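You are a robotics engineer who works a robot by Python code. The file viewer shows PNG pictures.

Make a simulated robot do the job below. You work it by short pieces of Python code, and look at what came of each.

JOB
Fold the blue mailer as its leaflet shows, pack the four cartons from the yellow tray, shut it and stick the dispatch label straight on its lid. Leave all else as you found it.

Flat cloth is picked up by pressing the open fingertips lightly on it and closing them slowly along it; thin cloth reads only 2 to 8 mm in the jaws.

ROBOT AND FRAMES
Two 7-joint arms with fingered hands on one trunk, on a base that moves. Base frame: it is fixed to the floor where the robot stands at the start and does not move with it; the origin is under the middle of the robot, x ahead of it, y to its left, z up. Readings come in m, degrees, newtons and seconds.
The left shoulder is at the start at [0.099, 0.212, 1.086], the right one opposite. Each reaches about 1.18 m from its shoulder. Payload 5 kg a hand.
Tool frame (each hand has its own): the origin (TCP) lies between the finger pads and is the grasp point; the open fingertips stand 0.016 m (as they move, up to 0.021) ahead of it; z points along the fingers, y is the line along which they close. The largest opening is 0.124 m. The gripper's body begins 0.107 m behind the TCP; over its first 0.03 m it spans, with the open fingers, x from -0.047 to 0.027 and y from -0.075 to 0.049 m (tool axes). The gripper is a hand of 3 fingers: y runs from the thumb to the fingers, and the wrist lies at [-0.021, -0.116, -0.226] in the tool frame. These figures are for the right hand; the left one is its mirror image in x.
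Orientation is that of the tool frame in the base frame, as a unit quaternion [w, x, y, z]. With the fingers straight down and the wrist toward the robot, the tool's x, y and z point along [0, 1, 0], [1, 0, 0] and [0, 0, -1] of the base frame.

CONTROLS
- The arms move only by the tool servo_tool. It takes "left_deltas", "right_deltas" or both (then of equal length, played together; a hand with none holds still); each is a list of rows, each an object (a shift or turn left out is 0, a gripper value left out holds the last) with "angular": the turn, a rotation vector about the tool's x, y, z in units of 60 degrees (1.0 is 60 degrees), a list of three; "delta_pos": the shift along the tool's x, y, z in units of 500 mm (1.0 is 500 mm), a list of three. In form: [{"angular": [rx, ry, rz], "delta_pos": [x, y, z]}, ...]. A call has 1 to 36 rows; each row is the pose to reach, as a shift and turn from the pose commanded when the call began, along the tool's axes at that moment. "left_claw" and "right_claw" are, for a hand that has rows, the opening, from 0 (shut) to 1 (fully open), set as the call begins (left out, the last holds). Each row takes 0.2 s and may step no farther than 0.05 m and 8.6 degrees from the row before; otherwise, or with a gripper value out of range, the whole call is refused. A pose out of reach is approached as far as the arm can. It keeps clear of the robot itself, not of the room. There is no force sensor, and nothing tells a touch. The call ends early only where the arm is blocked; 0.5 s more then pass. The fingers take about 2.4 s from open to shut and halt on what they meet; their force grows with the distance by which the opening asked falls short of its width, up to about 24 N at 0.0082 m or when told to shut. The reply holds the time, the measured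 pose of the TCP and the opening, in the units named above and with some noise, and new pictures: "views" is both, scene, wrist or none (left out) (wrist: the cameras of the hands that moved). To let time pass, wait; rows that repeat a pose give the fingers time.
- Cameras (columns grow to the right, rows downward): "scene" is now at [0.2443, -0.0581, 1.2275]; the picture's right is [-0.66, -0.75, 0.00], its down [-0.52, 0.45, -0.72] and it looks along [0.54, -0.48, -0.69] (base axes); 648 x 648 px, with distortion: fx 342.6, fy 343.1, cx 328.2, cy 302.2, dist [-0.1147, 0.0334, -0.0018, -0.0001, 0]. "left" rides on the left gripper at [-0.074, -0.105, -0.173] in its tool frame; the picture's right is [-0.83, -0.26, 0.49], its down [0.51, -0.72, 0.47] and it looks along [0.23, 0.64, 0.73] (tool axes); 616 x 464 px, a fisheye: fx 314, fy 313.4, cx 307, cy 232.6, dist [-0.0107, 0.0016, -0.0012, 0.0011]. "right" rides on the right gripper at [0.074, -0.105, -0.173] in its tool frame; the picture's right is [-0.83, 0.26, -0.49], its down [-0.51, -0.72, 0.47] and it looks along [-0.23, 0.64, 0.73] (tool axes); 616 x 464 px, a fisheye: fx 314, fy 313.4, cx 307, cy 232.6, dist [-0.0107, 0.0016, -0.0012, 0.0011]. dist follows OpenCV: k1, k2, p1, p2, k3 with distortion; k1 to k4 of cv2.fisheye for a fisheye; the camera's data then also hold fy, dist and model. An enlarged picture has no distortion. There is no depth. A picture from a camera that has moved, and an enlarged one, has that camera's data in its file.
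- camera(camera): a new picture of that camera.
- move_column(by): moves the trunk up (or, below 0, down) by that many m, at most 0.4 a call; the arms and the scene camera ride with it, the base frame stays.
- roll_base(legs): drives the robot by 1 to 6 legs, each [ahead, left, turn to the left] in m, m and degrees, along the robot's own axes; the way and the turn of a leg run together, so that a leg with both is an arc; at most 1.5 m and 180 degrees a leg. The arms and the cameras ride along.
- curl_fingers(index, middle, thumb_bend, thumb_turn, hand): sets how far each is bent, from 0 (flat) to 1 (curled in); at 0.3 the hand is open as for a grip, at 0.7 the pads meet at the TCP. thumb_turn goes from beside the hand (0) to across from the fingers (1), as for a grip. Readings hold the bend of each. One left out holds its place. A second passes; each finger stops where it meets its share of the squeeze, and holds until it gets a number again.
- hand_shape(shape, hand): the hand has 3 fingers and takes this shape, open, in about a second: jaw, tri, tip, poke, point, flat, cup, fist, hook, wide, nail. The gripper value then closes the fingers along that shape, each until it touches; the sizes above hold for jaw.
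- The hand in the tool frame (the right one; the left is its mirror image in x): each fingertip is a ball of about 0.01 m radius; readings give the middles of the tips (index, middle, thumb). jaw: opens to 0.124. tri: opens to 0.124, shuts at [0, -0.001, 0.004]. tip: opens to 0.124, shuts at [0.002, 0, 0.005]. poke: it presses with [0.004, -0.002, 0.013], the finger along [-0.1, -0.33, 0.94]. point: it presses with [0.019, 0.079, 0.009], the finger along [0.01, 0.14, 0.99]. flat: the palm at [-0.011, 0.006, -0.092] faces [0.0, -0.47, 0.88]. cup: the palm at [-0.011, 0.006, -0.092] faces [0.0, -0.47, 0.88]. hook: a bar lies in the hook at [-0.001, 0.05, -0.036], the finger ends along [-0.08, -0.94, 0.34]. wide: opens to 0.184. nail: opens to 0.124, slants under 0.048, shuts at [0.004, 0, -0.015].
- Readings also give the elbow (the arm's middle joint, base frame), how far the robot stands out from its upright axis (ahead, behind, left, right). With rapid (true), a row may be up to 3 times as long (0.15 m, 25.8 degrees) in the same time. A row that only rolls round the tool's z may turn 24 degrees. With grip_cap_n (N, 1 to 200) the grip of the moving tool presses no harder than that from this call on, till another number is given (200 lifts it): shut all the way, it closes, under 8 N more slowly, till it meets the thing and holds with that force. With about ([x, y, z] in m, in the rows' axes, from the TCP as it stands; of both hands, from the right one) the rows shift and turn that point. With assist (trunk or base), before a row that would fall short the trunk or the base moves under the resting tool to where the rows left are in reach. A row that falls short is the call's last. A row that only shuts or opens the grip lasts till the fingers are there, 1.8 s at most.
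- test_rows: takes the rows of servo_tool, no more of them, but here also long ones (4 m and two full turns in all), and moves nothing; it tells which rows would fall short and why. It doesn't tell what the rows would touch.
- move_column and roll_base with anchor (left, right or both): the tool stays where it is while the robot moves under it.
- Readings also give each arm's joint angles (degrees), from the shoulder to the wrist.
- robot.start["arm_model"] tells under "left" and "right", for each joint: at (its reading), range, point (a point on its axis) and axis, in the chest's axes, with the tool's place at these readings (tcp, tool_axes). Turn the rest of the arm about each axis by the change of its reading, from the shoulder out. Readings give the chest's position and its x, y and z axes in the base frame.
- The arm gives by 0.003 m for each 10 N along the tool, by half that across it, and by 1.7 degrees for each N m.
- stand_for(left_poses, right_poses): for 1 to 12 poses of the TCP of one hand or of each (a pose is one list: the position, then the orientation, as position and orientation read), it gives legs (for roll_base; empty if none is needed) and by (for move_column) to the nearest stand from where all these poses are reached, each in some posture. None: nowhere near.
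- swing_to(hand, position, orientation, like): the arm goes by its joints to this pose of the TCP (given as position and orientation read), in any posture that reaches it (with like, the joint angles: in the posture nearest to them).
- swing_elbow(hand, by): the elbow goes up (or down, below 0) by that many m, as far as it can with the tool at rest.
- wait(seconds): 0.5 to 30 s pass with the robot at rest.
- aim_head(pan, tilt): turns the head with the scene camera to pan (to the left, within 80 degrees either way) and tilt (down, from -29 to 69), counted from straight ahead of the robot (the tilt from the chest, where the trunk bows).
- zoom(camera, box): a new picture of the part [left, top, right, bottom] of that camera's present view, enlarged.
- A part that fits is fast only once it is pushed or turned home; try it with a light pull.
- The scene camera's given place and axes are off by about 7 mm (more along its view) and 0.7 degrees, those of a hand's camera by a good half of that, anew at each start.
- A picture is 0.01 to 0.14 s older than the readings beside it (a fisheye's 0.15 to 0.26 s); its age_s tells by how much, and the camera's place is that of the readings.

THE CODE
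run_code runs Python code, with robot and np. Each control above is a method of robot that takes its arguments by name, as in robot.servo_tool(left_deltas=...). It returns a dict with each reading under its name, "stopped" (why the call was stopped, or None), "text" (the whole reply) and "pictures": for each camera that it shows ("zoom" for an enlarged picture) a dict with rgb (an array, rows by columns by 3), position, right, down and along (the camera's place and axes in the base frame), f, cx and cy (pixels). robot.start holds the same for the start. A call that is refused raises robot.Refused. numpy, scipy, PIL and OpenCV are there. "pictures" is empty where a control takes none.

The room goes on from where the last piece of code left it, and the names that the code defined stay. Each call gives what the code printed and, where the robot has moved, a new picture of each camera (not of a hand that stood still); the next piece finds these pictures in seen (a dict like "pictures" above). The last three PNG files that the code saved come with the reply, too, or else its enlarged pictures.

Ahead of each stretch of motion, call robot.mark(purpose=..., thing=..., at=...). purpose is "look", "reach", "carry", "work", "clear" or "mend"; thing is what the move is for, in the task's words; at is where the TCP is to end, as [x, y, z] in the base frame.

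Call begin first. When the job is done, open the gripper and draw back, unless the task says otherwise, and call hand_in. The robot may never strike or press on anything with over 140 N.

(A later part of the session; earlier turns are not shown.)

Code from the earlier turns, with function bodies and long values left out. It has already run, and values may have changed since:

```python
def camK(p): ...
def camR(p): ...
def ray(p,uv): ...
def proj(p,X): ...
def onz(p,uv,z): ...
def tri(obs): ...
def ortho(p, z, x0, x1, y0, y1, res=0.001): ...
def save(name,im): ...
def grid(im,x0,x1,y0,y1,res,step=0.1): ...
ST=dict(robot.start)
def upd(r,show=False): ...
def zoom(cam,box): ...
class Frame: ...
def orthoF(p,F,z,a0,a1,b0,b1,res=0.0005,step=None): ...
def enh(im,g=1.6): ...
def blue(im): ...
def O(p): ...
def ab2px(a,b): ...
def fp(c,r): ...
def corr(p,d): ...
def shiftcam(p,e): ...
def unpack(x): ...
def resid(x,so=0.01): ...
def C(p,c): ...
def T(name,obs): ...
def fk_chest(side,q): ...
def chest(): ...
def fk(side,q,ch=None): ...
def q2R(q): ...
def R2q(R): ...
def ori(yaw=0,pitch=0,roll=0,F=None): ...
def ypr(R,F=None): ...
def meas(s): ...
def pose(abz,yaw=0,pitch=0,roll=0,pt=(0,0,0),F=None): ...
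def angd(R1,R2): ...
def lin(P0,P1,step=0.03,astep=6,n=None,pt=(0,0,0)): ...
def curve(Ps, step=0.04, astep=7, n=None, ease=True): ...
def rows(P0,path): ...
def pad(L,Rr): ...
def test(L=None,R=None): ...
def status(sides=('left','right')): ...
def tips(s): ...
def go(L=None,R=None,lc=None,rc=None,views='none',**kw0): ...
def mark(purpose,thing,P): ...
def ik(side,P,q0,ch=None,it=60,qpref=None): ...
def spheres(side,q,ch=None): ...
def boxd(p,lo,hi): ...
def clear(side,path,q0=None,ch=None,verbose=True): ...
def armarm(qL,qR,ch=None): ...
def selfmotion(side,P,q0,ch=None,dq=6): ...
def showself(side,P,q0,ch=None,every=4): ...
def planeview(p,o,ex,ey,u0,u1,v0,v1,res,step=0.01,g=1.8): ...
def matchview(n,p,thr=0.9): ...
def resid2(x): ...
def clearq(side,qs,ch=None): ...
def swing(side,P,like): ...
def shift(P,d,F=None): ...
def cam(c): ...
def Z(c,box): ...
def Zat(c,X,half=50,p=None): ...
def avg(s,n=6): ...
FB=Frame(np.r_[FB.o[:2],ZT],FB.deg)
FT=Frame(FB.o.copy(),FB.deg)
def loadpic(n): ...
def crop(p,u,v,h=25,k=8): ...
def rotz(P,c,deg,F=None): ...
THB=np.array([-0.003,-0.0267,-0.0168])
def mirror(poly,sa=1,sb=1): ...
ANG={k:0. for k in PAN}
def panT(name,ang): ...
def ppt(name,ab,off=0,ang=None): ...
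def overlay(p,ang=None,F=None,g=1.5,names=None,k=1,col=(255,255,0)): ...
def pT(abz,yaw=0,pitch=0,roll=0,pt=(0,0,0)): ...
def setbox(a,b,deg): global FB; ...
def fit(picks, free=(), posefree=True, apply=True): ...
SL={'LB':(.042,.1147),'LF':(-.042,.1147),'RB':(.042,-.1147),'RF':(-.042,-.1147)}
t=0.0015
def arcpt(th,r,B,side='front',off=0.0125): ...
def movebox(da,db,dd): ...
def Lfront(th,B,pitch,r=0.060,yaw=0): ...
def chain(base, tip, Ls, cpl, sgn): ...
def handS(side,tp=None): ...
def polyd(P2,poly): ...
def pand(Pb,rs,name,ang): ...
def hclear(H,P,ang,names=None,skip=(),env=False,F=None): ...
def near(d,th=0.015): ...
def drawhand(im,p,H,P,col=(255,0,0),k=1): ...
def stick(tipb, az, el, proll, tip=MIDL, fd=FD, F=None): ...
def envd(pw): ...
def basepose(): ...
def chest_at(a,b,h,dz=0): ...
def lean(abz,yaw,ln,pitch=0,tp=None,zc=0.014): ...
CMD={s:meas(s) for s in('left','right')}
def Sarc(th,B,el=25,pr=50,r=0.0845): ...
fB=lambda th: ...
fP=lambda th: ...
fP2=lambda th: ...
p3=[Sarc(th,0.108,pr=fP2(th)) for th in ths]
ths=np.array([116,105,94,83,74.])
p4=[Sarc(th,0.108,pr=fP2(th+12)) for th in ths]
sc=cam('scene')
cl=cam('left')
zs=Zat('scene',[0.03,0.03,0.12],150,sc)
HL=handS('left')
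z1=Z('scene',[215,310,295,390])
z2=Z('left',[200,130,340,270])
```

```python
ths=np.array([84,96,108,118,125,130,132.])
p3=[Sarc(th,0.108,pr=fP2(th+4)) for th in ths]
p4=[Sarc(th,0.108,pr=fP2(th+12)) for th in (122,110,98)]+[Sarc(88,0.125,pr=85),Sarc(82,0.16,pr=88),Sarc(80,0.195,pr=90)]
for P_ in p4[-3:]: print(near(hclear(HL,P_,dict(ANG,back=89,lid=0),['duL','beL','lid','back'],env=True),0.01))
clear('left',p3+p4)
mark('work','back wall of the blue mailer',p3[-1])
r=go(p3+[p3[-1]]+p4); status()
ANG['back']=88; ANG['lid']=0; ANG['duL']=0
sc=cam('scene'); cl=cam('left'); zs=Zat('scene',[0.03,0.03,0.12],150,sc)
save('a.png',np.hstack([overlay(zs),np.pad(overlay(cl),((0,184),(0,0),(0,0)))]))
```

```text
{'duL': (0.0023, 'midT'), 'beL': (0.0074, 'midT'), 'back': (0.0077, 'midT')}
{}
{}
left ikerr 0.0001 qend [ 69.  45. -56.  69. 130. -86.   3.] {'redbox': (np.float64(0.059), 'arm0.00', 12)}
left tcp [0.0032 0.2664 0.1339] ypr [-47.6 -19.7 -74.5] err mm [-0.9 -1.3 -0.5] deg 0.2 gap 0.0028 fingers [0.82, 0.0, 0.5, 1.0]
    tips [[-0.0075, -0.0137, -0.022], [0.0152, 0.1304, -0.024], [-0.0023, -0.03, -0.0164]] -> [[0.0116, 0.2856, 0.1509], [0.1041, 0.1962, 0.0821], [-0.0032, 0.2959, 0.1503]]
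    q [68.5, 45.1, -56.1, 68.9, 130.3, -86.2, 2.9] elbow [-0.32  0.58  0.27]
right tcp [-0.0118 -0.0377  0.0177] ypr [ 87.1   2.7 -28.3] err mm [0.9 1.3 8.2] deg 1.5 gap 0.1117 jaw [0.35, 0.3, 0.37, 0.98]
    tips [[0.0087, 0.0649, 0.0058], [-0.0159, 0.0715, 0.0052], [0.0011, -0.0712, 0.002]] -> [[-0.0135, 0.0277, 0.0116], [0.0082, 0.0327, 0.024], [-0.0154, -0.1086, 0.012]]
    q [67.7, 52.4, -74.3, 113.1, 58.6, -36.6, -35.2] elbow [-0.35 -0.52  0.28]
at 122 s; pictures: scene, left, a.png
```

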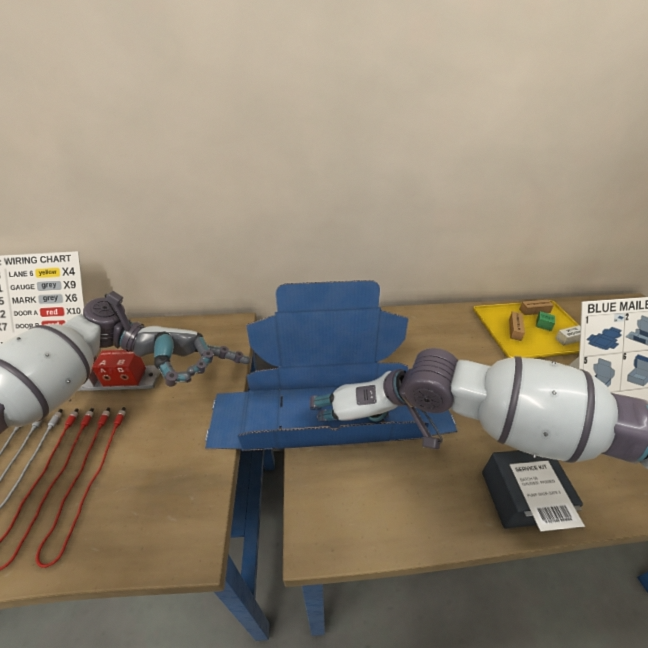

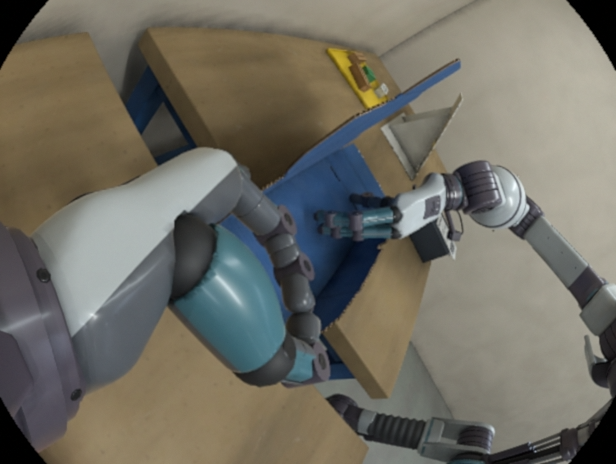

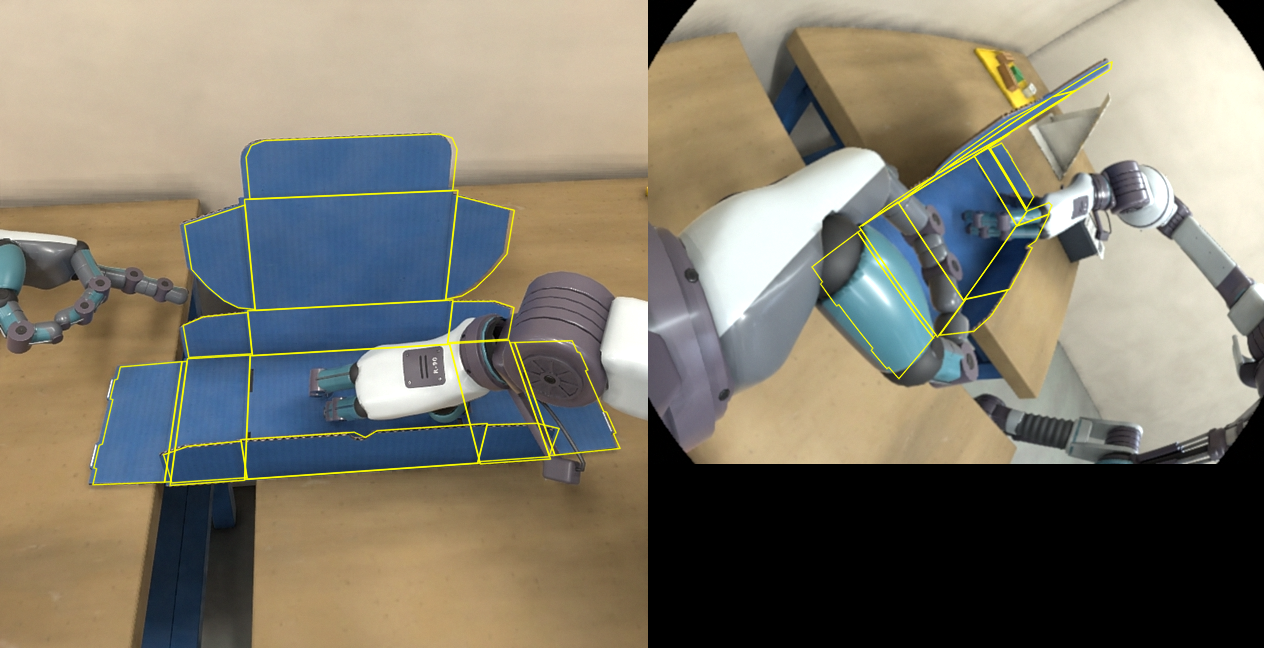

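```python
ANG['back']=87.5; ANG['lid']=0
def earpt(phi,which,r=0.052,z=0.028,off=0.011):
    sa=1 if which[0]=='b' else -1; sb=1 if which[-1]=='L' else -1; p=np.radians(phi)
    wall=ANG['back' if sa>0 else 'front']; a0=0.079+z/np.tan(np.radians(wall))
    return np.array([sa*(a0-r*np.sin(p)+off*np.cos(p)),sb*(0.118+r*np.cos(p)+off*np.sin(p)),z])
def Sear(pt,az=-87): return stick(pt,az,26,88)
phis=[-8,4,16,28,40,52,64,76,88,100,110,118,123]
pa=curve([CMD['left'],Sear([0.104,0.185,0.045]),Sear(earpt(-8,'beL'))],step=0.025)
pb=[Sear(earpt(p,'beL')) for p in phis[1:]]
pc=[Sear(earpt(p,'beL')) for p in (108,90,72)]
for ph,P_ in zip(phis[1::2],pb[::2]): print(ph,near(hclear(HL,P_,dict(ANG,beL=ph),env=True),0.008))
for P_ in pa: print(near(hclear(HL,P_,ANG,env=True),0.006))
clear('left',pa+pb+pc)
mark('work','back left ear of the blue mailer',pb[-1])
r=go(pa+pb); status(['left'])
ANG['beL']=120
sc=cam('scene'); zs=Zat('scene',[0.02,0.11,0.04],70,sc); im1=overlay(zs); K4=zs
r=go(pc); ANG['beL']=86
sc=cam('scene'); zs=Zat('scene',[0.02,0.11,0.04],70,sc)
save('a.png',np.hstack([im1,overlay(zs)]))
```

```text
4 {'beL': (-0.0002, 'midT')}
28 {'beL': (0.0008, 'midT')}
52 {'beL': (0.0016, 'midT')}
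76 {'beL': (0.0021, 'midT')}
100 {'beL': (0.0022, 'midT')}
118 {'beL': (0.0021, 'midT')}
{}
{}
{}
left ikerr 0.0002 qend [ 61.  48. -57.  82. 129. -76.   6.] {'other': (np.float64(0.061), 'back', 2), 'redbox': (np.float64(0.038), 'arm0.00', 2)}
left tcp [-0.0685  0.1682  0.084 ] ypr [-47.1 -21.9 -74.8] err mm [ 1.2 -1.1 -0.1] deg 0.5 gap 0.0031 fingers [0.82, 0.02, 0.5, 1.0]
    tips [[-0.0066, -0.0143, -0.0231], [0.009, 0.1283, -0.0211], [-0.0023, -0.03, -0.0164]] -> [[-0.0593, 0.1885, 0.1008], [0.0284, 0.0973, 0.0333], [-0.0747, 0.1972, 0.1012]]
    q [61.2, 46.2, -58.9, 84.3, 127.1, -72.1, 9.1] elbow [-0.35  0.59  0.24]
at 130 s; pictures: scene, left, a.png
```

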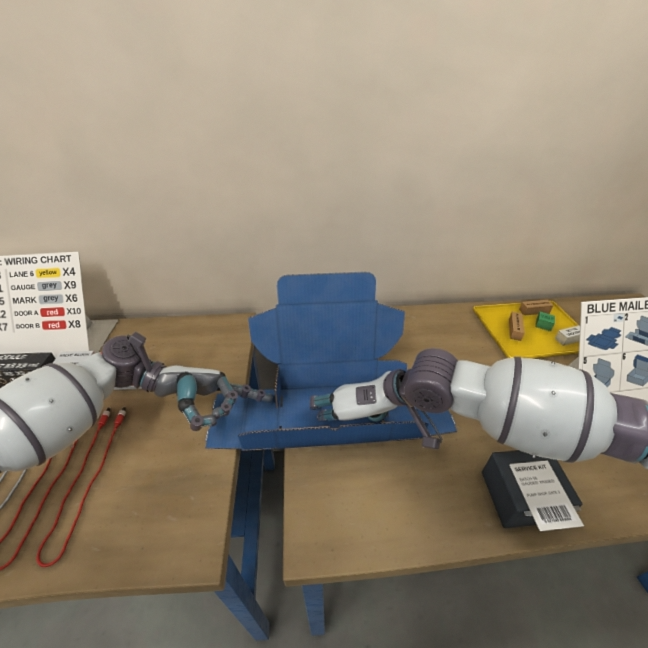

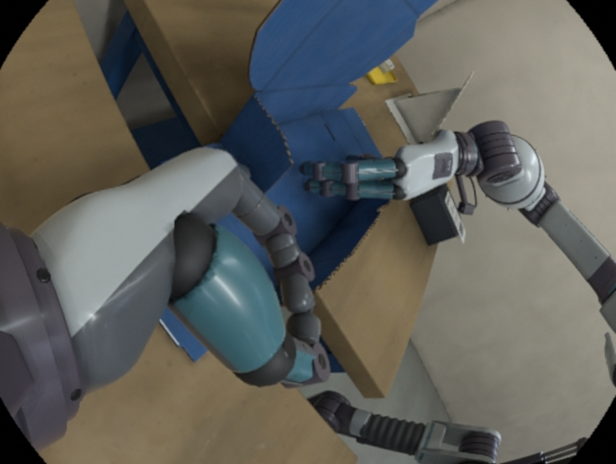

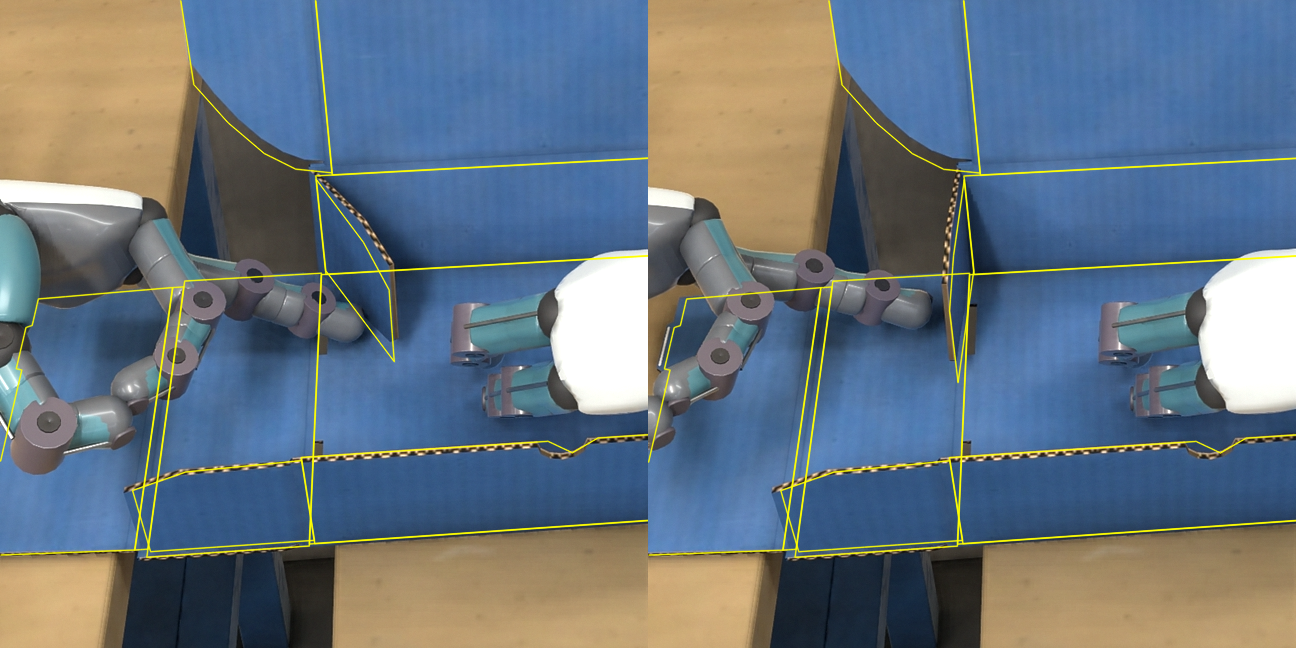

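```python
sc=cam('scene'); cl=cam('left'); zs=Zat('scene',[0.03,0.03,0.12],150,sc); zl=Z('left',[200,0,480,280])
ANG['back']=81; ANG['beL']=83
save('a.png',np.hstack([overlay(zs),np.pad(overlay(zl),((0,32),(0,0),(0,0)))])); status()
```

```text
left tcp [-0.0642  0.2152  0.0825] ypr [-47.  -21.7 -74.9] err mm [ 1.9  0.3 -1.6] deg 0.5 gap 0.0031 fingers [0.82, 0.0, 0.5, 1.0]
    tips [[-0.0066, -0.0143, -0.0231], [0.0144, 0.1289, -0.0215], [-0.0023, -0.03, -0.0164]] -> [[-0.0551, 0.2356, 0.0993], [0.0334, 0.1466, 0.0271], [-0.0705, 0.2442, 0.0996]]
    q [61.1, 48.5, -58.2, 81.7, 129.2, -75.5, 5.8] elbow [-0.36  0.6   0.25]
right tcp [-0.0116 -0.0378  0.0179] ypr [ 87.    2.6 -28.3] err mm [1.1 1.2 8.4] deg 1.4 gap 0.1118 jaw [0.35, 0.3, 0.37, 0.98]
    tips [[0.0092, 0.0644, 0.0058], [-0.0159, 0.0715, 0.0052], [0.0011, -0.0712, 0.002]] -> [[-0.0136, 0.0272, 0.0114], [0.0085, 0.0326, 0.0241], [-0.0153, -0.1087, 0.0123]]
    q [67.5, 52.4, -74.3, 113.0, 58.4, -36.5, -35.0] elbow [-0.36 -0.52  0.29]
at 133 s; pictures: a.png
```

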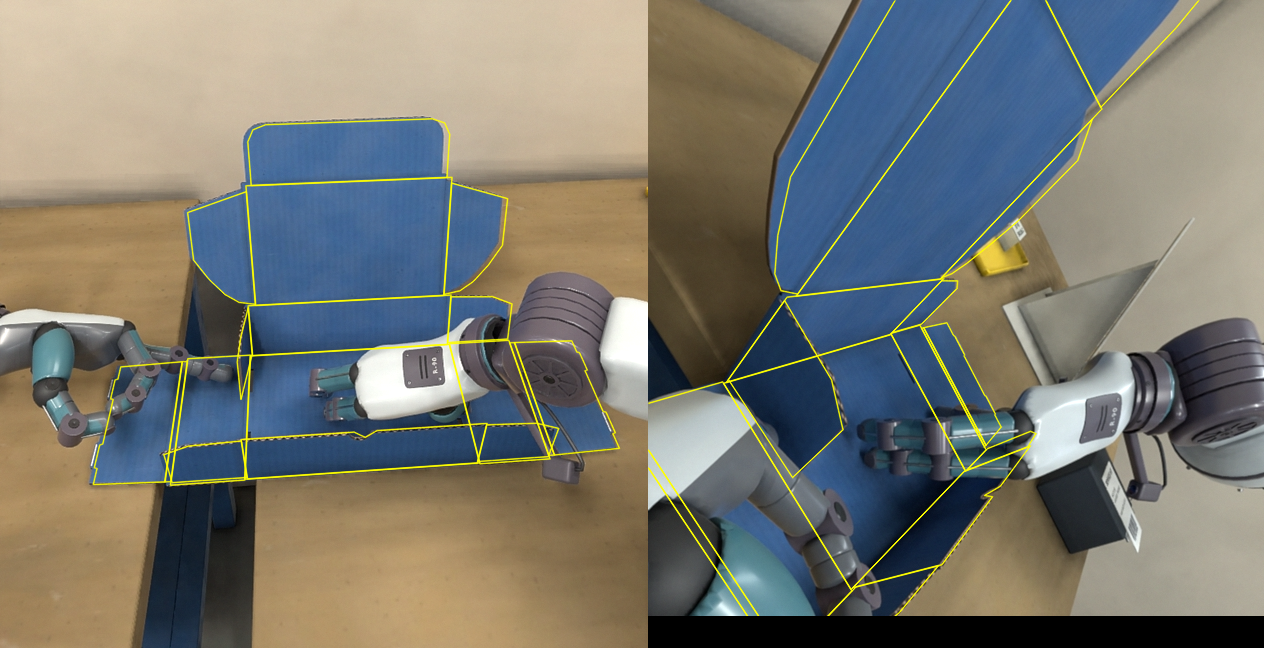

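```python
ANG['back']=80; ANG['front']=86
fz=lambda p:np.interp(p,[-8,60,123],[0.036,0.033,0.026])
pa=curve([CMD['left'],Sear([0.0,0.19,0.035]),Sear([-0.06,0.214,0.036]),Sear([-0.098,0.208,0.036]),Sear(earpt(-8,'feL',z=0.036))],step=0.03)
phis=[4,16,28,40,52,64,76,88,100,110,118,124]
pb=[Sear(earpt(p,'feL',z=fz(p))) for p in phis]
pc=[Sear(earpt(p,'feL',z=z_)) for p,z_ in ((108,0.025),(90,0.024),(72,0.024))]
for P_ in pa: print(near(hclear(HL,P_,ANG,env=True),0.006))
for ph,P_ in zip(phis[1::2],pb[1::2]): print(ph,near(hclear(HL,P_,dict(ANG,feL=ph),env=True),0.008))
clear('left',pa+pb+pc)
mark('work','front left ear of the blue mailer',pb[-1])
r=go(pa+pb+pc); status(['left'])
ANG['feL']=84
sc=cam('scene'); zs=Zat('scene',[0.0,0.11,0.04],70,sc); zl=Z('left',[200,40,480,320])
save('a.png',np.hstack([overlay(zs),np.pad(overlay(zl),((0,32),(0,0),(0,0)))]))
```

```text
{}
{}
{}
{}
{}
{}
{}
{'feL': (0.0046, 'mid2')}
16 {'feL': (0.0011, 'midT')}
40 {'feL': (0.0018, 'midT')}
64 {'feL': (0.0022, 'midT')}
88 {'feL': (0.0022, 'midT')}
110 {'feL': (0.0018, 'midT')}
124 {'feL': (0.0015, 'midT')}
left ikerr 0.0002 qend [ 55.  55. -58.  93. 130. -70.   6.] {'other': (np.float64(0.057), 'back', 21), 'redbox': (np.float64(0.071), 'arm0.00', 0)}
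left tcp [-0.1337  0.2133  0.0798] ypr [-46.9 -21.6 -74.9] err mm [ 1.2 -1.6 -0.3] deg 0.5 gap 0.0031 fingers [0.82, 0.0, 0.5, 1.0]
    tips [[-0.0066, -0.0143, -0.0231], [0.0169, 0.1308, -0.0236], [-0.0023, -0.03, -0.0164]] -> [[-0.1247, 0.2337, 0.0966], [-0.0334, 0.1458, 0.0222], [-0.14, 0.2423, 0.0969]]
    q [55.8, 55.1, -58.3, 93.1, 129.9, -69.7, 6.3] elbow [-0.41  0.64  0.26]
at 140 s; pictures: scene, left, a.png
```

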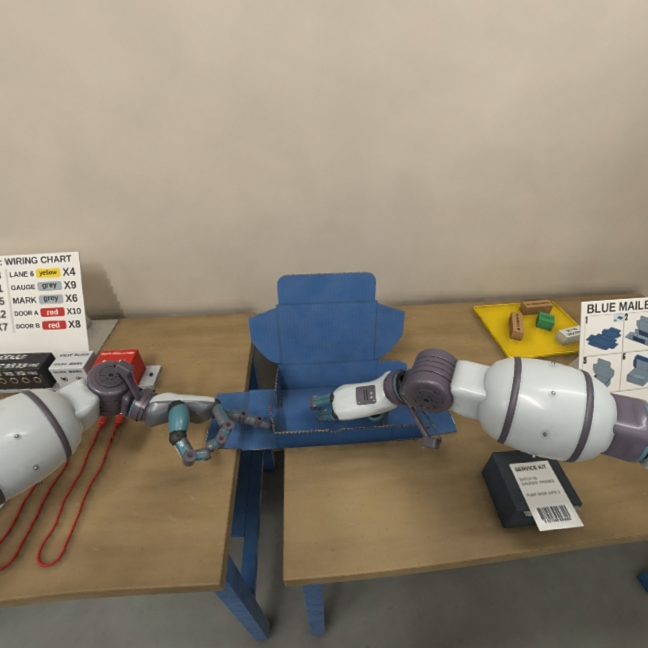

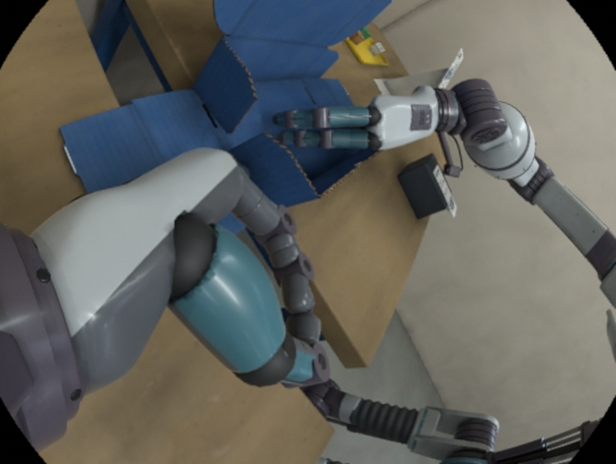

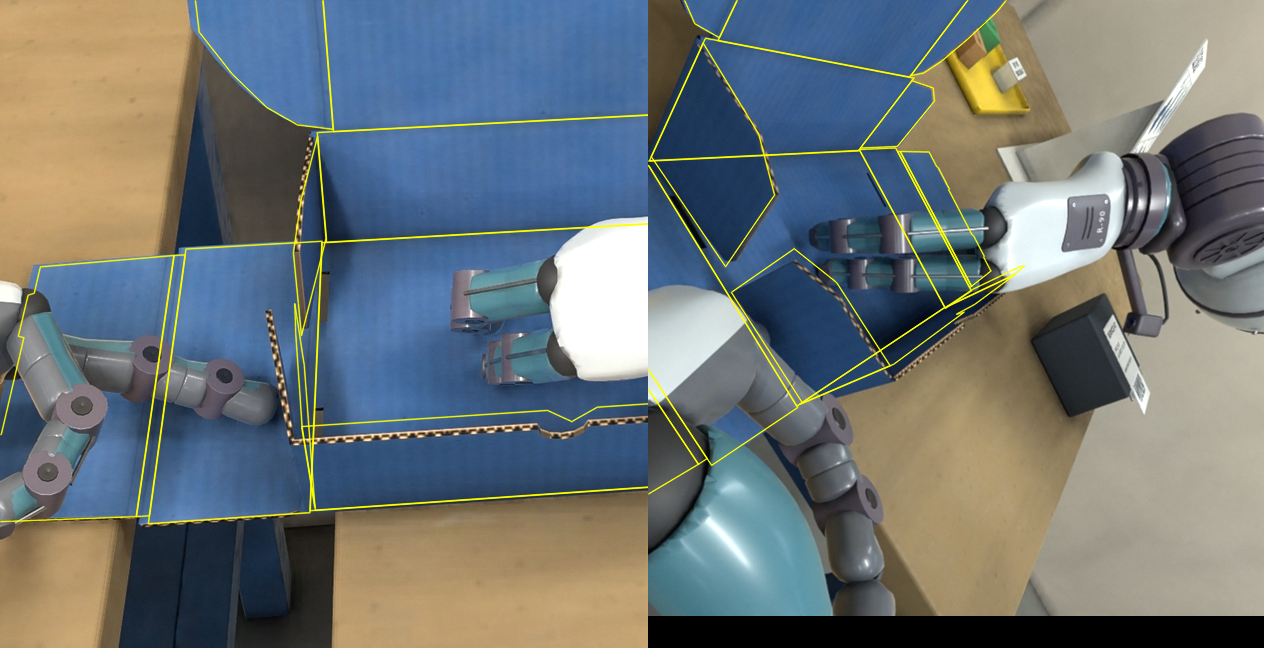

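```python
fit([(zs,'front',(-.1525,.011),0,(541,427)),(zs,'front',(-.1525,.118),0,(292,441)),(zl,'front',(-.1525,.118),0,(893-648,379)),(zs,'feL',(-.135,.1925),0,(269,311)),(zl,'feL',(-.135,.1925),0,(797-648,265)),(zl,'beL',(.135,.1925),0,(777-648,194)),(zs,'beL',(.135,.1925),0,(297,242)),(zs,'back',(.1525,.118),0,(314,131)),(zl,'back',(.1525,.118),0,(698-648,37)),(zs,'base',SL['LB'],t,(326,296)),(zs,'inL',(.0735,.2715),t,(32,265)),(zs,'outL',(.08,.1945),t,(180,248))],free=['front','back','feL','beL'])
z1=Z('left',[185,75,265,155]); z2=Z('right',[250,20,400,170]); save('a.png',np.hstack([enh(z1['rgb'],2.6),overlay(z2,g=2.2)]))
```

```text
pose [-0.0125  0.1743 -0.6635] {'front': 81.3, 'back': 77.7, 'feL': 77.6, 'beL': 86.5} res mm [0.4 0.7 1.7 0.4 2.  2.3 2.5 0.9 1.  1.  1.3 0.2]
at 142 s; pictures: a.png
```

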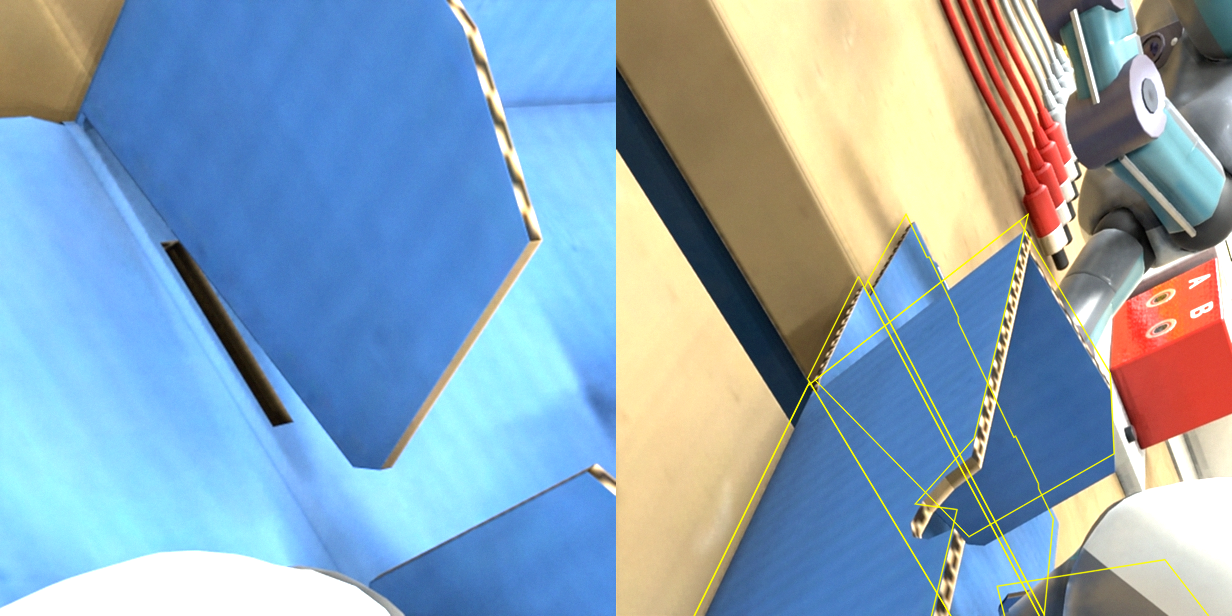

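```python
def sidept(side,th,psi,r,A,off=0.0125,panel='in'):
    ang=dict(ANG); ang['out'+side]=th; ang['sp'+side]=psi/2; ang['in'+side]=psi/2; sb=1 if side=='L' else -1
    b0=0.2005 if panel=='in' else 0.1205
    return ppt(panel+side,(A,sb*(b0+r)),-off,ang)
def sang(side,th,psi): return dict(ANG,**{'out'+side:th,'sp'+side:psi/2,'in'+side:psi/2})
tpF=[[-0.0176,0.1187,-0.0304],[0.0139,0.132,-0.0231],list(THB)]; HF=handS('left',tpF)
Bo=FB.l(FT.w([-0.08,0.378,0]))[1]; Bt=FB.l(FT.w([-0.08,0.278,0]))[1]; print('gap',Bt,Bo)
L1=pose([-0.115,0.172,0.02],0,28,0,pt=THB); L2=pose([-0.108,0.172,-0.018],0,28,0,pt=THB); L3=pose([-0.064,0.172,-0.018],0,28,0,pt=THB)
pa=curve([CMD['left'],stick([-0.03,0.19,0.075],-70,22,105),pose([-0.135,0.19,0.09],-15,26,-15,pt=THB),L1,L2])+lin(L2,L3,n=3)
st=[(4,0,.052),(12,0,.055),(20,0,.062),(28,0,.075),(36,0,.09),(44,3,.105),(53,6,.12),(62,9,.128),(71,11,.13),(80,12,.13),(88,14,.13),(90,28,.13),(90,43,.13),(90,58,.13),(90,73,.13),(90,88,.13),(90,102,.13),(90,115,.13)]
def Lside(th,psi,rr,A,yaw,pitch):
    X=sidept('L',th,psi,rr,A,panel='out') if rr<0.08 else sidept('L',th,psi,rr-0.08,A)
    return pose(X,yaw,pitch,0,pt=THB)
pb=[Lside(th,psi,rr,np.interp(th+psi,[0,50,110],[-0.064,-0.060,-0.045]),np.interp(th+psi,[0,50,110],[0,0,-15]),np.interp(th+psi,[0,100,205],[28,28,18])) for th,psi,rr in st]
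tpH=np.array([[0.008,0.0436,0.0055],[-0.015,0.0441,0.0054],[0.0001,-0.045,0.0042]]); HH=handS('right',tpH)
PRh0=lean([-0.003,-0.045,0.008],85,10,pitch=0.5,tp=tpH,zc=0.0135); PRh1=lean([-0.003,-0.045,-0.008],85,10,pitch=0.5,tp=tpH,zc=0.0135)
pR=[shift(CMD['right'],[0,0,0.008]),shift(CMD['right'],[0,0,0.016])]; pR+=lin(pR[-1],PRh0,n=5)+lin(PRh0,PRh1,n=3)
print('R',near(hclear(HH,PRh1,dict(sang('L',90,90),back=90,front=90),['front','back','lid','duR','tuck','inL','beR','feR']),0.05))
for i,P_ in enumerate(pa):
    d=near(hclear(HF,P_,ANG,env=True),0.008)
    if d: print('a',i,len(pa),d)
def handhand(HL_,PL_,HR_,PR_):
    a=HL_[1]@PL_[1].T+PL_[0]; b=HR_[1]@PR_[1].T+PR_[0]; d=np.linalg.norm(a[:,None]-b[None],axis=-1)-HL_[2][:,None]-HR_[2][None]; i,j=np.unravel_index(d.argmin(),d.shape); return round(float(d.min()),3),HL_[0][i],HR_[0][j]
for s_,P_ in zip(st,pb): print(s_,near(hclear(HF,P_,sang('L',s_[0],s_[1]),env=True),0.006),handhand(HF,P_,HH,PRh1)[0])
qL=clear('left',pa+pb); print([q.round(0).tolist() for q in qL[::6]]); qR=clear('right',pR); armarm(qL,qR)
```

```text
gap 0.10294181963124226 0.2029351152428971
R {'front': (0.0403, 'thb0'), 'inL': (0.0167, 'mid1'), 'feR': (0.0475, 'thb0')}
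a 21 23 {'outL': (0.007, 'thbT')}
a 22 23 {'outL': (0.005, 'thb1')}
(4, 0, 0.052) {'outL': (-0.0, 'thbT')} 0.119
(12, 0, 0.055) {'outL': (-0.0, 'thbT')} 0.124
(20, 0, 0.062) {'outL': (-0.0, 'thbT'), 'spL': (0.0048, 'thbT')} 0.132
(28, 0, 0.075) {'outL': (0.0, 'thbT'), 'spL': (0.0, 'thbT'), 'inL': (0.001, 'thbT')} 0.146
(36, 0, 0.09) {'spL': (0.0033, 'thb2'), 'inL': (-0.0, 'thbT')} 0.16
(44, 3, 0.105) {'inL': (0.0, 'thbT')} 0.172
(53, 6, 0.12) {'inL': (0.0, 'thbT')} 0.17
(62, 9, 0.128) {'inL': (-0.0, 'thbT')} 0.16
(71, 11, 0.13) {'inL': (-0.0, 'thbT')} 0.146
(80, 12, 0.13) {'inL': (-0.0, 'thbT')} 0.13
(88, 14, 0.13) {'inL': (0.0, 'thbT')} 0.114
(90, 28, 0.13) {'inL': (-0.0, 'thbT')} 0.097
(90, 43, 0.13) {'inL': (0.0, 'thbT')} 0.083
(90, 58, 0.13) {'inL': (0.0, 'thbT')} 0.07
(90, 73, 0.13) {'lid': (0.0056, 'midT'), 'inL': (0.0, 'thbT')} 0.058
(90, 88, 0.13) {'lid': (0.0006, 'midT'), 'inL': (-0.0004, 'thb2')} 0.049
(90, 102, 0.13) {'front': (0.0034, 'thb2'), 'lid': (-0.0042, 'midT'), 'inL': (-0.0017, 'thb2')} 0.043
(90, 115, 0.13) {'front': (0.0006, 'thb2'), 'lid': (-0.0087, 'midT'), 'inL': (-0.0029, 'thb2')} 0.04
left ikerr 0.0002 qend [ 46.  34. -53. 122.   5. -70.  50.] {'table': (np.float64(0.068), 'cam', 22), 'other': (np.float64(0.031), 'arm0.17', 22)}
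[[54.0, 58.0, -57.0, 96.0, 130.0, -66.0, 4.0], [47.0, 72.0, -54.0, 117.0, 114.0, -34.0, 2.0], [34.0, 64.0, -46.0, 133.0, 15.0, -35.0, 65.0], [25.0, 42.0, -48.0, 128.0, -23.0, -66.0, 67.0], [30.0, 41.0, -47.0, 122.0, -20.0, -62.0, 66.0], [38.0, 46.0, -44.0, 131.0, -4.0, -67.0, 59.0], [47.0, 36.0, -51.0, 127.0, 4.0, -70.0, 50.0]]
right ikerr 0.0001 qend [ 73.  48. -75. 103.  81. -48. -41.] {'table': (np.float64(0.069), 'back', 0)}
arm-arm (np.float64(0.041), 'back', 'back', 40)
at 142 s; pictures: none, as the robot has not moved
```

```python
pa=curve([CMD['left'],stick([-0.03,0.19,0.075],-70,22,105),pose([-0.135,0.19,0.09],-15,24,-15,pt=THB),pose([-0.118,0.172,0.03],0,24,0,pt=THB)])
mark('reach','left side wall of the blue mailer',L2)
r=upd(robot.curl_fingers(index=0.0,hand='left'))
r=go(pa,pR,rc=0.55); status()
S=selfmotion('left',CMD['left'],ST['left_joint angles'])
for q in S[::3]: print(q.round(0),FT.l(fk('left',q)[2][3]).round(2))
```

```text
left tcp [-0.0868  0.1741  0.0261] ypr [ 0.  24.2 -0.1] err mm [-0.  -0.9  0.6] deg 0.3 gap 0.1314 fingers [0.0, 0.0, 0.45, 1.0]
    tips [[-0.0158, 0.1182, -0.03], [0.0153, 0.1308, -0.0239], [-0.0031, -0.0269, -0.0161]] -> [[0.0086, 0.1584, 0.102], [0.0226, 0.1895, 0.1016], [-0.118, 0.171, 0.0297]]
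    q [27.1, 42.2, -45.8, 131.2, -16.2, -70.1, 62.9] elbow [-0.53  0.56  0.12]
right tcp [-0.0028 -0.0444  0.019 ] ypr [ 85.1   1.1 -10.2] err mm [0.2 0.6 7.1] deg 0.6 gap 0.0614 jaw [0.53, 0.48, 0.5, 1.0]
    tips [[0.0082, 0.0362, 0.0039], [-0.015, 0.0433, 0.0046], [-0.001, -0.0413, 0.0023]] -> [[-0.0071, -0.0076, 0.0144], [0.0164, -0.0025, 0.0179], [-0.0049, -0.0856, 0.0161]]
    q [73.9, 48.3, -75.2, 103.8, 81.4, -48.1, -40.4] elbow [-0.31 -0.5   0.3 ]
[  3. -20.   2. 131.  -3. -55. -19.] [-0.7   0.27  0.04]
[  3. -10.  -4. 131.  -7. -56.  -5.] [-0.7   0.35  0.01]
[  4.   0.  -9. 131. -10. -58.   8.] [-0.7   0.43  0.01]
[  7.  10. -15. 131. -12. -60.  21.] [-0.68  0.51  0.01]
[ 10.  20. -22. 131. -14. -63.  33.] [-0.65  0.59  0.03]
[ 15.  30. -30. 131. -15. -66.  45.] [-0.61  0.66  0.05]
[ 22.  38. -39. 131. -16. -68.  56.] [-0.56  0.71  0.09]
[ 30.  44. -49. 131. -16. -71.  66.] [-0.52  0.75  0.13]
[ 40.  49. -61. 131. -15. -73.  75.] [-0.48  0.78  0.17]
[ 50.  52. -73. 131. -15. -75.  82.] [-0.44  0.79  0.21]
[ 61.  53. -85. 131. -14. -77.  90.] [-0.4   0.8   0.25]
[ 72.  53. -97. 131. -13. -79.  97.] [-0.37  0.8   0.29]
[  82.   51. -110.  131.  -11.  -80.  104.] [-0.33  0.79  0.33]
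[  93.   48. -121.  131.  -10.  -82.  112.] [-0.3   0.77  0.38]
[ 102.   43. -133.  131.   -7.  -83.  120.] [-0.26  0.75  0.42]
[ 110.   36. -143.  131.   -5.  -84.  130.] [-0.22  0.7   0.47]
at 148 s; pictures: scene, right, left
```

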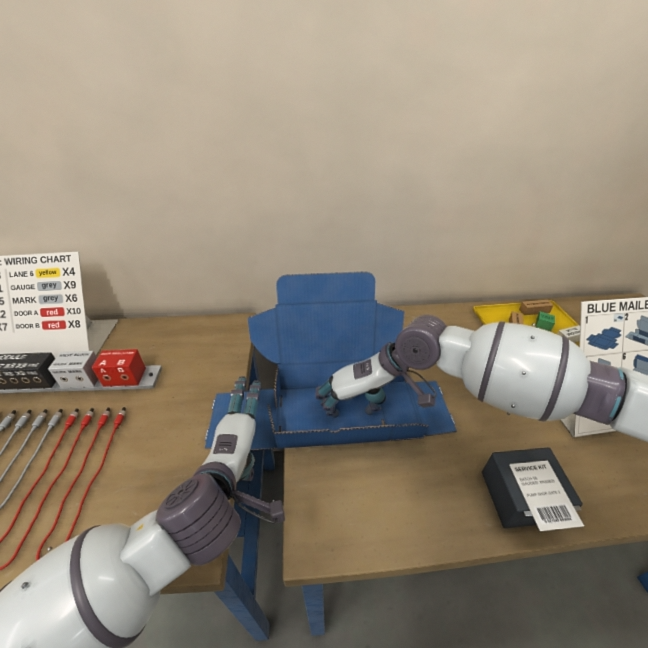

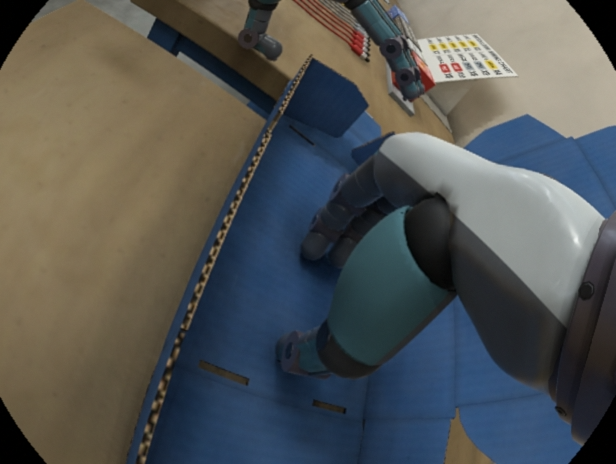

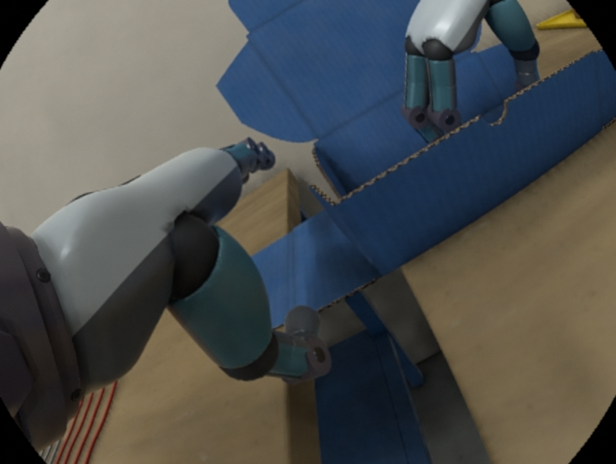

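```python
r=upd(robot.swing_elbow(hand='left',by=0.13)); status(['left'])
HF=handS('left')
L2=pose([-0.108,0.172,-0.018],0,26,0,pt=THB); L3=pose([-0.064,0.172,-0.018],0,26,0,pt=THB)
pa=lin(CMD['left'],L2,n=3)+lin(L2,L3,n=3)
st=[(4,0,.052),(12,0,.055),(20,0,.062),(28,0,.075),(36,0,.09),(44,3,.105),(53,6,.12),(62,9,.128),(71,11,.13),(80,12,.13),(87,16,.13),(90,28,.13)]
fA=lambda s_:np.interp(s_,[0,50,110],[-0.064,-0.060,-0.045]); fY=lambda s_:np.interp(s_,[0,50,110,190],[0,0,-15,-32]); fPi=lambda s_:np.interp(s_,[0,100,190],[26,28,24])
pb=[Lside(th,psi,rr,fA(th+psi),fY(th+psi),fPi(th+psi)) for th,psi,rr in st]
qL=clear('left',pa+pb); print([q.round(0).tolist() for q in qL[::5]])
mark('work','left side wall of the blue mailer',pb[-1])
r=go(pa+pb); status()
ANG.update(sang('L',88,28))
sc=cam('scene'); cl=cam('left'); cr=cam('right'); zs=Zat('scene',[0.0,0.09,0.06],90,sc)
save('a.png',np.hstack([overlay(zs),np.pad(overlay(cl),((0,184),(0,0),(0,0))),np.pad(overlay(cr),((0,184),(0,0),(0,0)))]))
```

```text
left tcp [-0.086   0.1737  0.0262] ypr [-0.1 24.4 -0. ] err mm [ 0.8 -1.3  0.7] deg 0.4 gap 0.1314 fingers [0.0, 0.0, 0.42, 1.0]
    tips [[-0.0158, 0.1182, -0.03], [0.0153, 0.1308, -0.0239], [-0.0031, -0.0269, -0.0161]] -> [[0.0092, 0.1577, 0.1023], [0.0233, 0.1887, 0.102], [-0.1172, 0.1707, 0.0298]]
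    q [58.3, 52.7, -82.4, 131.1, -14.4, -76.8, 88.1] elbow [-0.4   0.62  0.24]
left ikerr 0.0002 qend [ 72.  50. -80. 129.   1. -63.  75.] {'table': (np.float64(0.069), 'back', 5), 'other': (np.float64(0.039), 'heel', 2)}
[[57.0, 52.0, -83.0, 129.0, -16.0, -75.0, 89.0], [58.0, 49.0, -83.0, 121.0, -17.0, -70.0, 91.0], [62.0, 55.0, -81.0, 127.0, -12.0, -70.0, 88.0], [70.0, 53.0, -79.0, 131.0, -2.0, -67.0, 79.0]]
left tcp [-0.0143  0.1005  0.1293] ypr [-16.6  27.6   0.4] err mm [-0.2  0.   0.7] deg 0.6 gap 0.1318 fingers [0.0, 0.0, 0.4, 1.0]
    tips [[-0.0158, 0.1182, -0.03], [0.0153, 0.1308, -0.0239], [-0.0025, -0.0276, -0.0177]] -> [[0.0682, 0.0591, 0.2106], [0.0904, 0.085, 0.2112], [-0.0463, 0.1073, 0.1322]]
    q [72.1, 49.7, -80.3, 129.0, 0.5, -63.7, 75.6] elbow [-0.34  0.6   0.29]
right tcp [-0.0026 -0.0442  0.019 ] ypr [ 85.1   1.1 -10. ] err mm [0.4 0.8 7.1] deg 0.6 gap 0.0623 jaw [0.53, 0.48, 0.5, 1.0]
    tips [[0.0082, 0.0362, 0.0039], [-0.015, 0.0433, 0.0046], [-0.0014, -0.0426, 0.003]] -> [[-0.0069, -0.0074, 0.0144], [0.0166, -0.0024, 0.0179], [-0.0043, -0.0868, 0.0155]]
    q [73.9, 48.4, -75.1, 103.9, 81.4, -48.1, -40.3] elbow [-0.31 -0.5   0.3 ]
at 154 s; pictures: scene, left, a.png
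```

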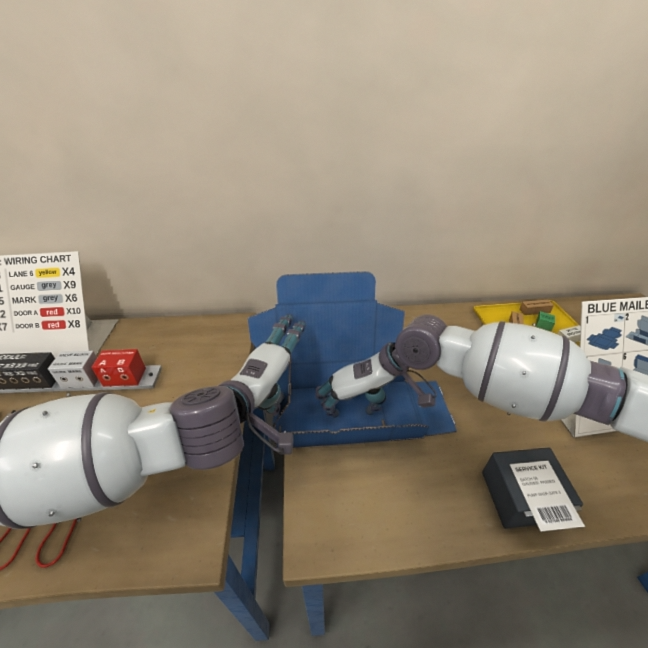

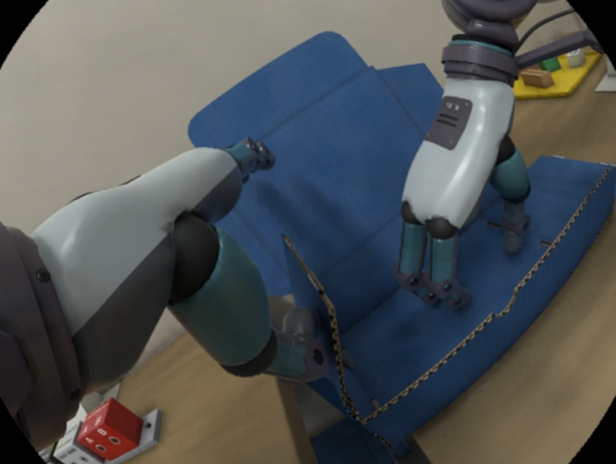

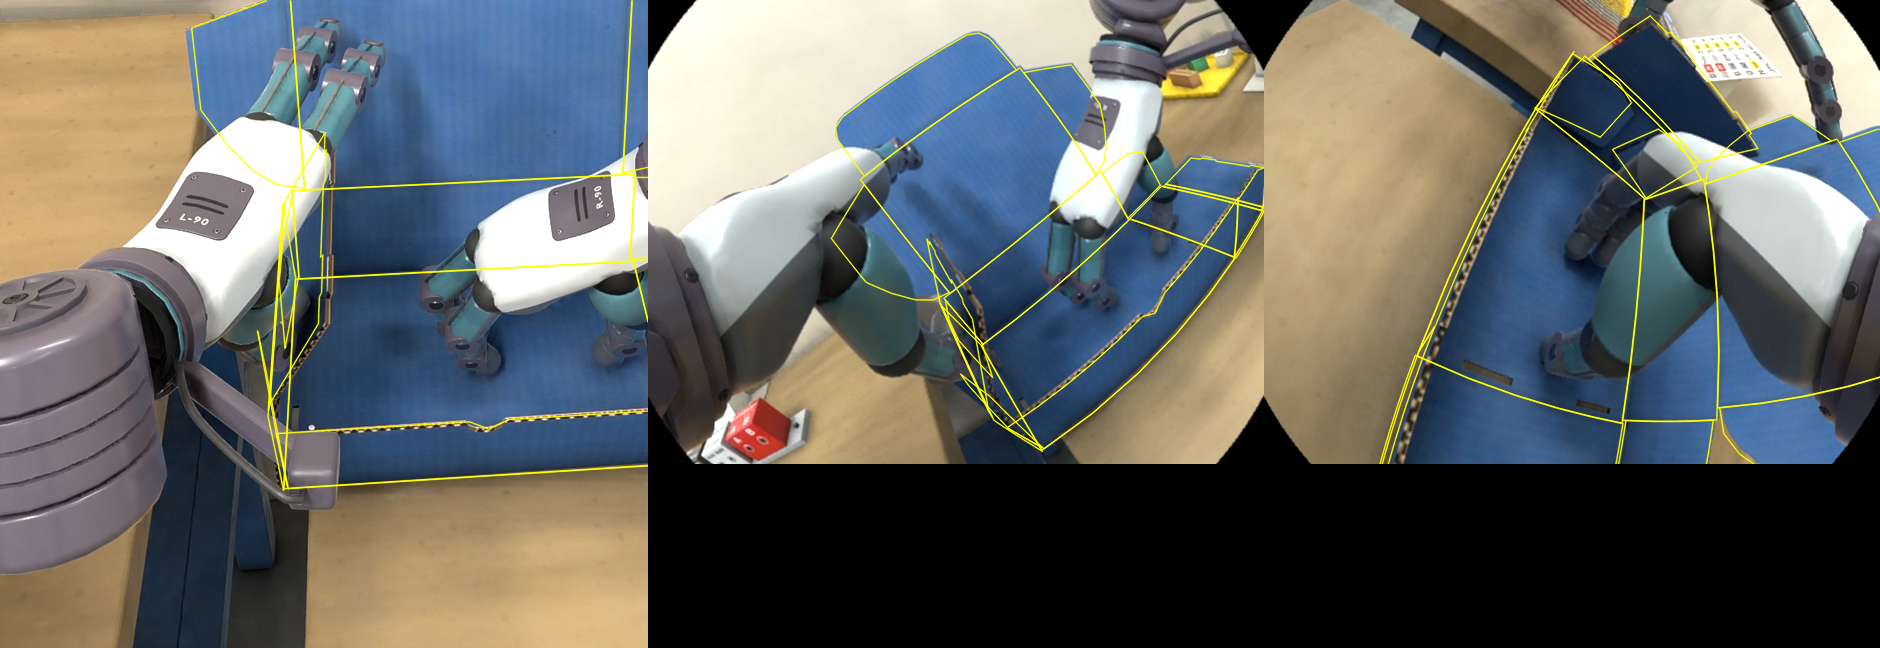

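```python
st=[(90,40,.13),(90,52,.13),(90,64,.13),(90,76,.13),(90,88,.13),(90,100,.13)]
pb=[Lside(th,psi,rr,fA(th+psi)+0.005*(psi-28)/72,fY(th+psi),fPi(th+psi)) for th,psi,rr in st]
HH=handS('right')
for s_,P_ in zip(st,pb): print(s_,near(hclear(HF,P_,sang('L',s_[0],s_[1]),env=True),0.006),handhand(HF,P_,HH,meas('right')))
mark('work','left side wall of the blue mailer',pb[-1])
r=go(pb); status()
ANG.update(sang('L',90,100))
sc=cam('scene'); cl=cam('left'); cr=cam('right'); zs=Zat('scene',[0.0,0.09,0.06],70,sc); zr=Z('right',[260,20,440,200])
save('a.png',np.hstack([overlay(zs),np.pad(overlay(cl),((0,184),(0,0),(0,0))),np.pad(enh(zr['rgb'],2.5),((0,32),(0,0),(0,0)))]))
```

```text
(90, 40, 0.13) {'inL': (-0.0006, 'thbT')} (0.083, 'thbT', 'idx0')
(90, 52, 0.13) {'inL': (-0.0007, 'thbT')} (0.072, 'thbT', 'idx0')
(90, 64, 0.13) {'inL': (-0.0007, 'thbT')} (0.062, 'thbT', 'idx0')
(90, 76, 0.13) {'inL': (-0.0007, 'thbT')} (0.053, 'thbT', 'idx0')
(90, 88, 0.13) {'inL': (-0.0024, 'thb2')} (0.045, 'idx1', 'palm')
(90, 100, 0.13) {'inL': (-0.0054, 'thb2')} (0.033, 'idx1', 'palm')
left tcp [-0.0143  0.0486  0.0806] ypr [-32.   23.1   0.4] err mm [-2.3 -1.9  2.1] deg 1.0 gap 0.1309 fingers [0.0, 0.0, 0.4, 1.0]
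    tips [[-0.0158, 0.1182, -0.03], [0.0153, 0.1308, -0.0239], [-0.0021, -0.0264, -0.0169]] -> [[0.0596, -0.0164, 0.1544], [0.0878, 0.0027, 0.154], [-0.0417, 0.063, 0.0858]]
    q [75.0, 46.8, -85.3, 121.5, 8.7, -47.4, 65.9] elbow [-0.32  0.58  0.3 ]
right tcp [-0.0029 -0.0444  0.019 ] ypr [ 85.    1.1 -10.2] err mm [0.1 0.6 7.1] deg 0.6 gap 0.0622 jaw [0.53, 0.48, 0.5, 1.0]
    tips [[0.0082, 0.0362, 0.0039], [-0.015, 0.0433, 0.0046], [-0.0014, -0.0426, 0.003]] -> [[-0.0071, -0.0076, 0.0144], [0.0164, -0.0026, 0.018], [-0.0047, -0.0869, 0.0155]]
    q [73.7, 48.3, -75.2, 103.7, 81.4, -47.9, -40.4] elbow [-0.31 -0.5   0.29]
at 156 s; pictures: scene, left, a.png
```

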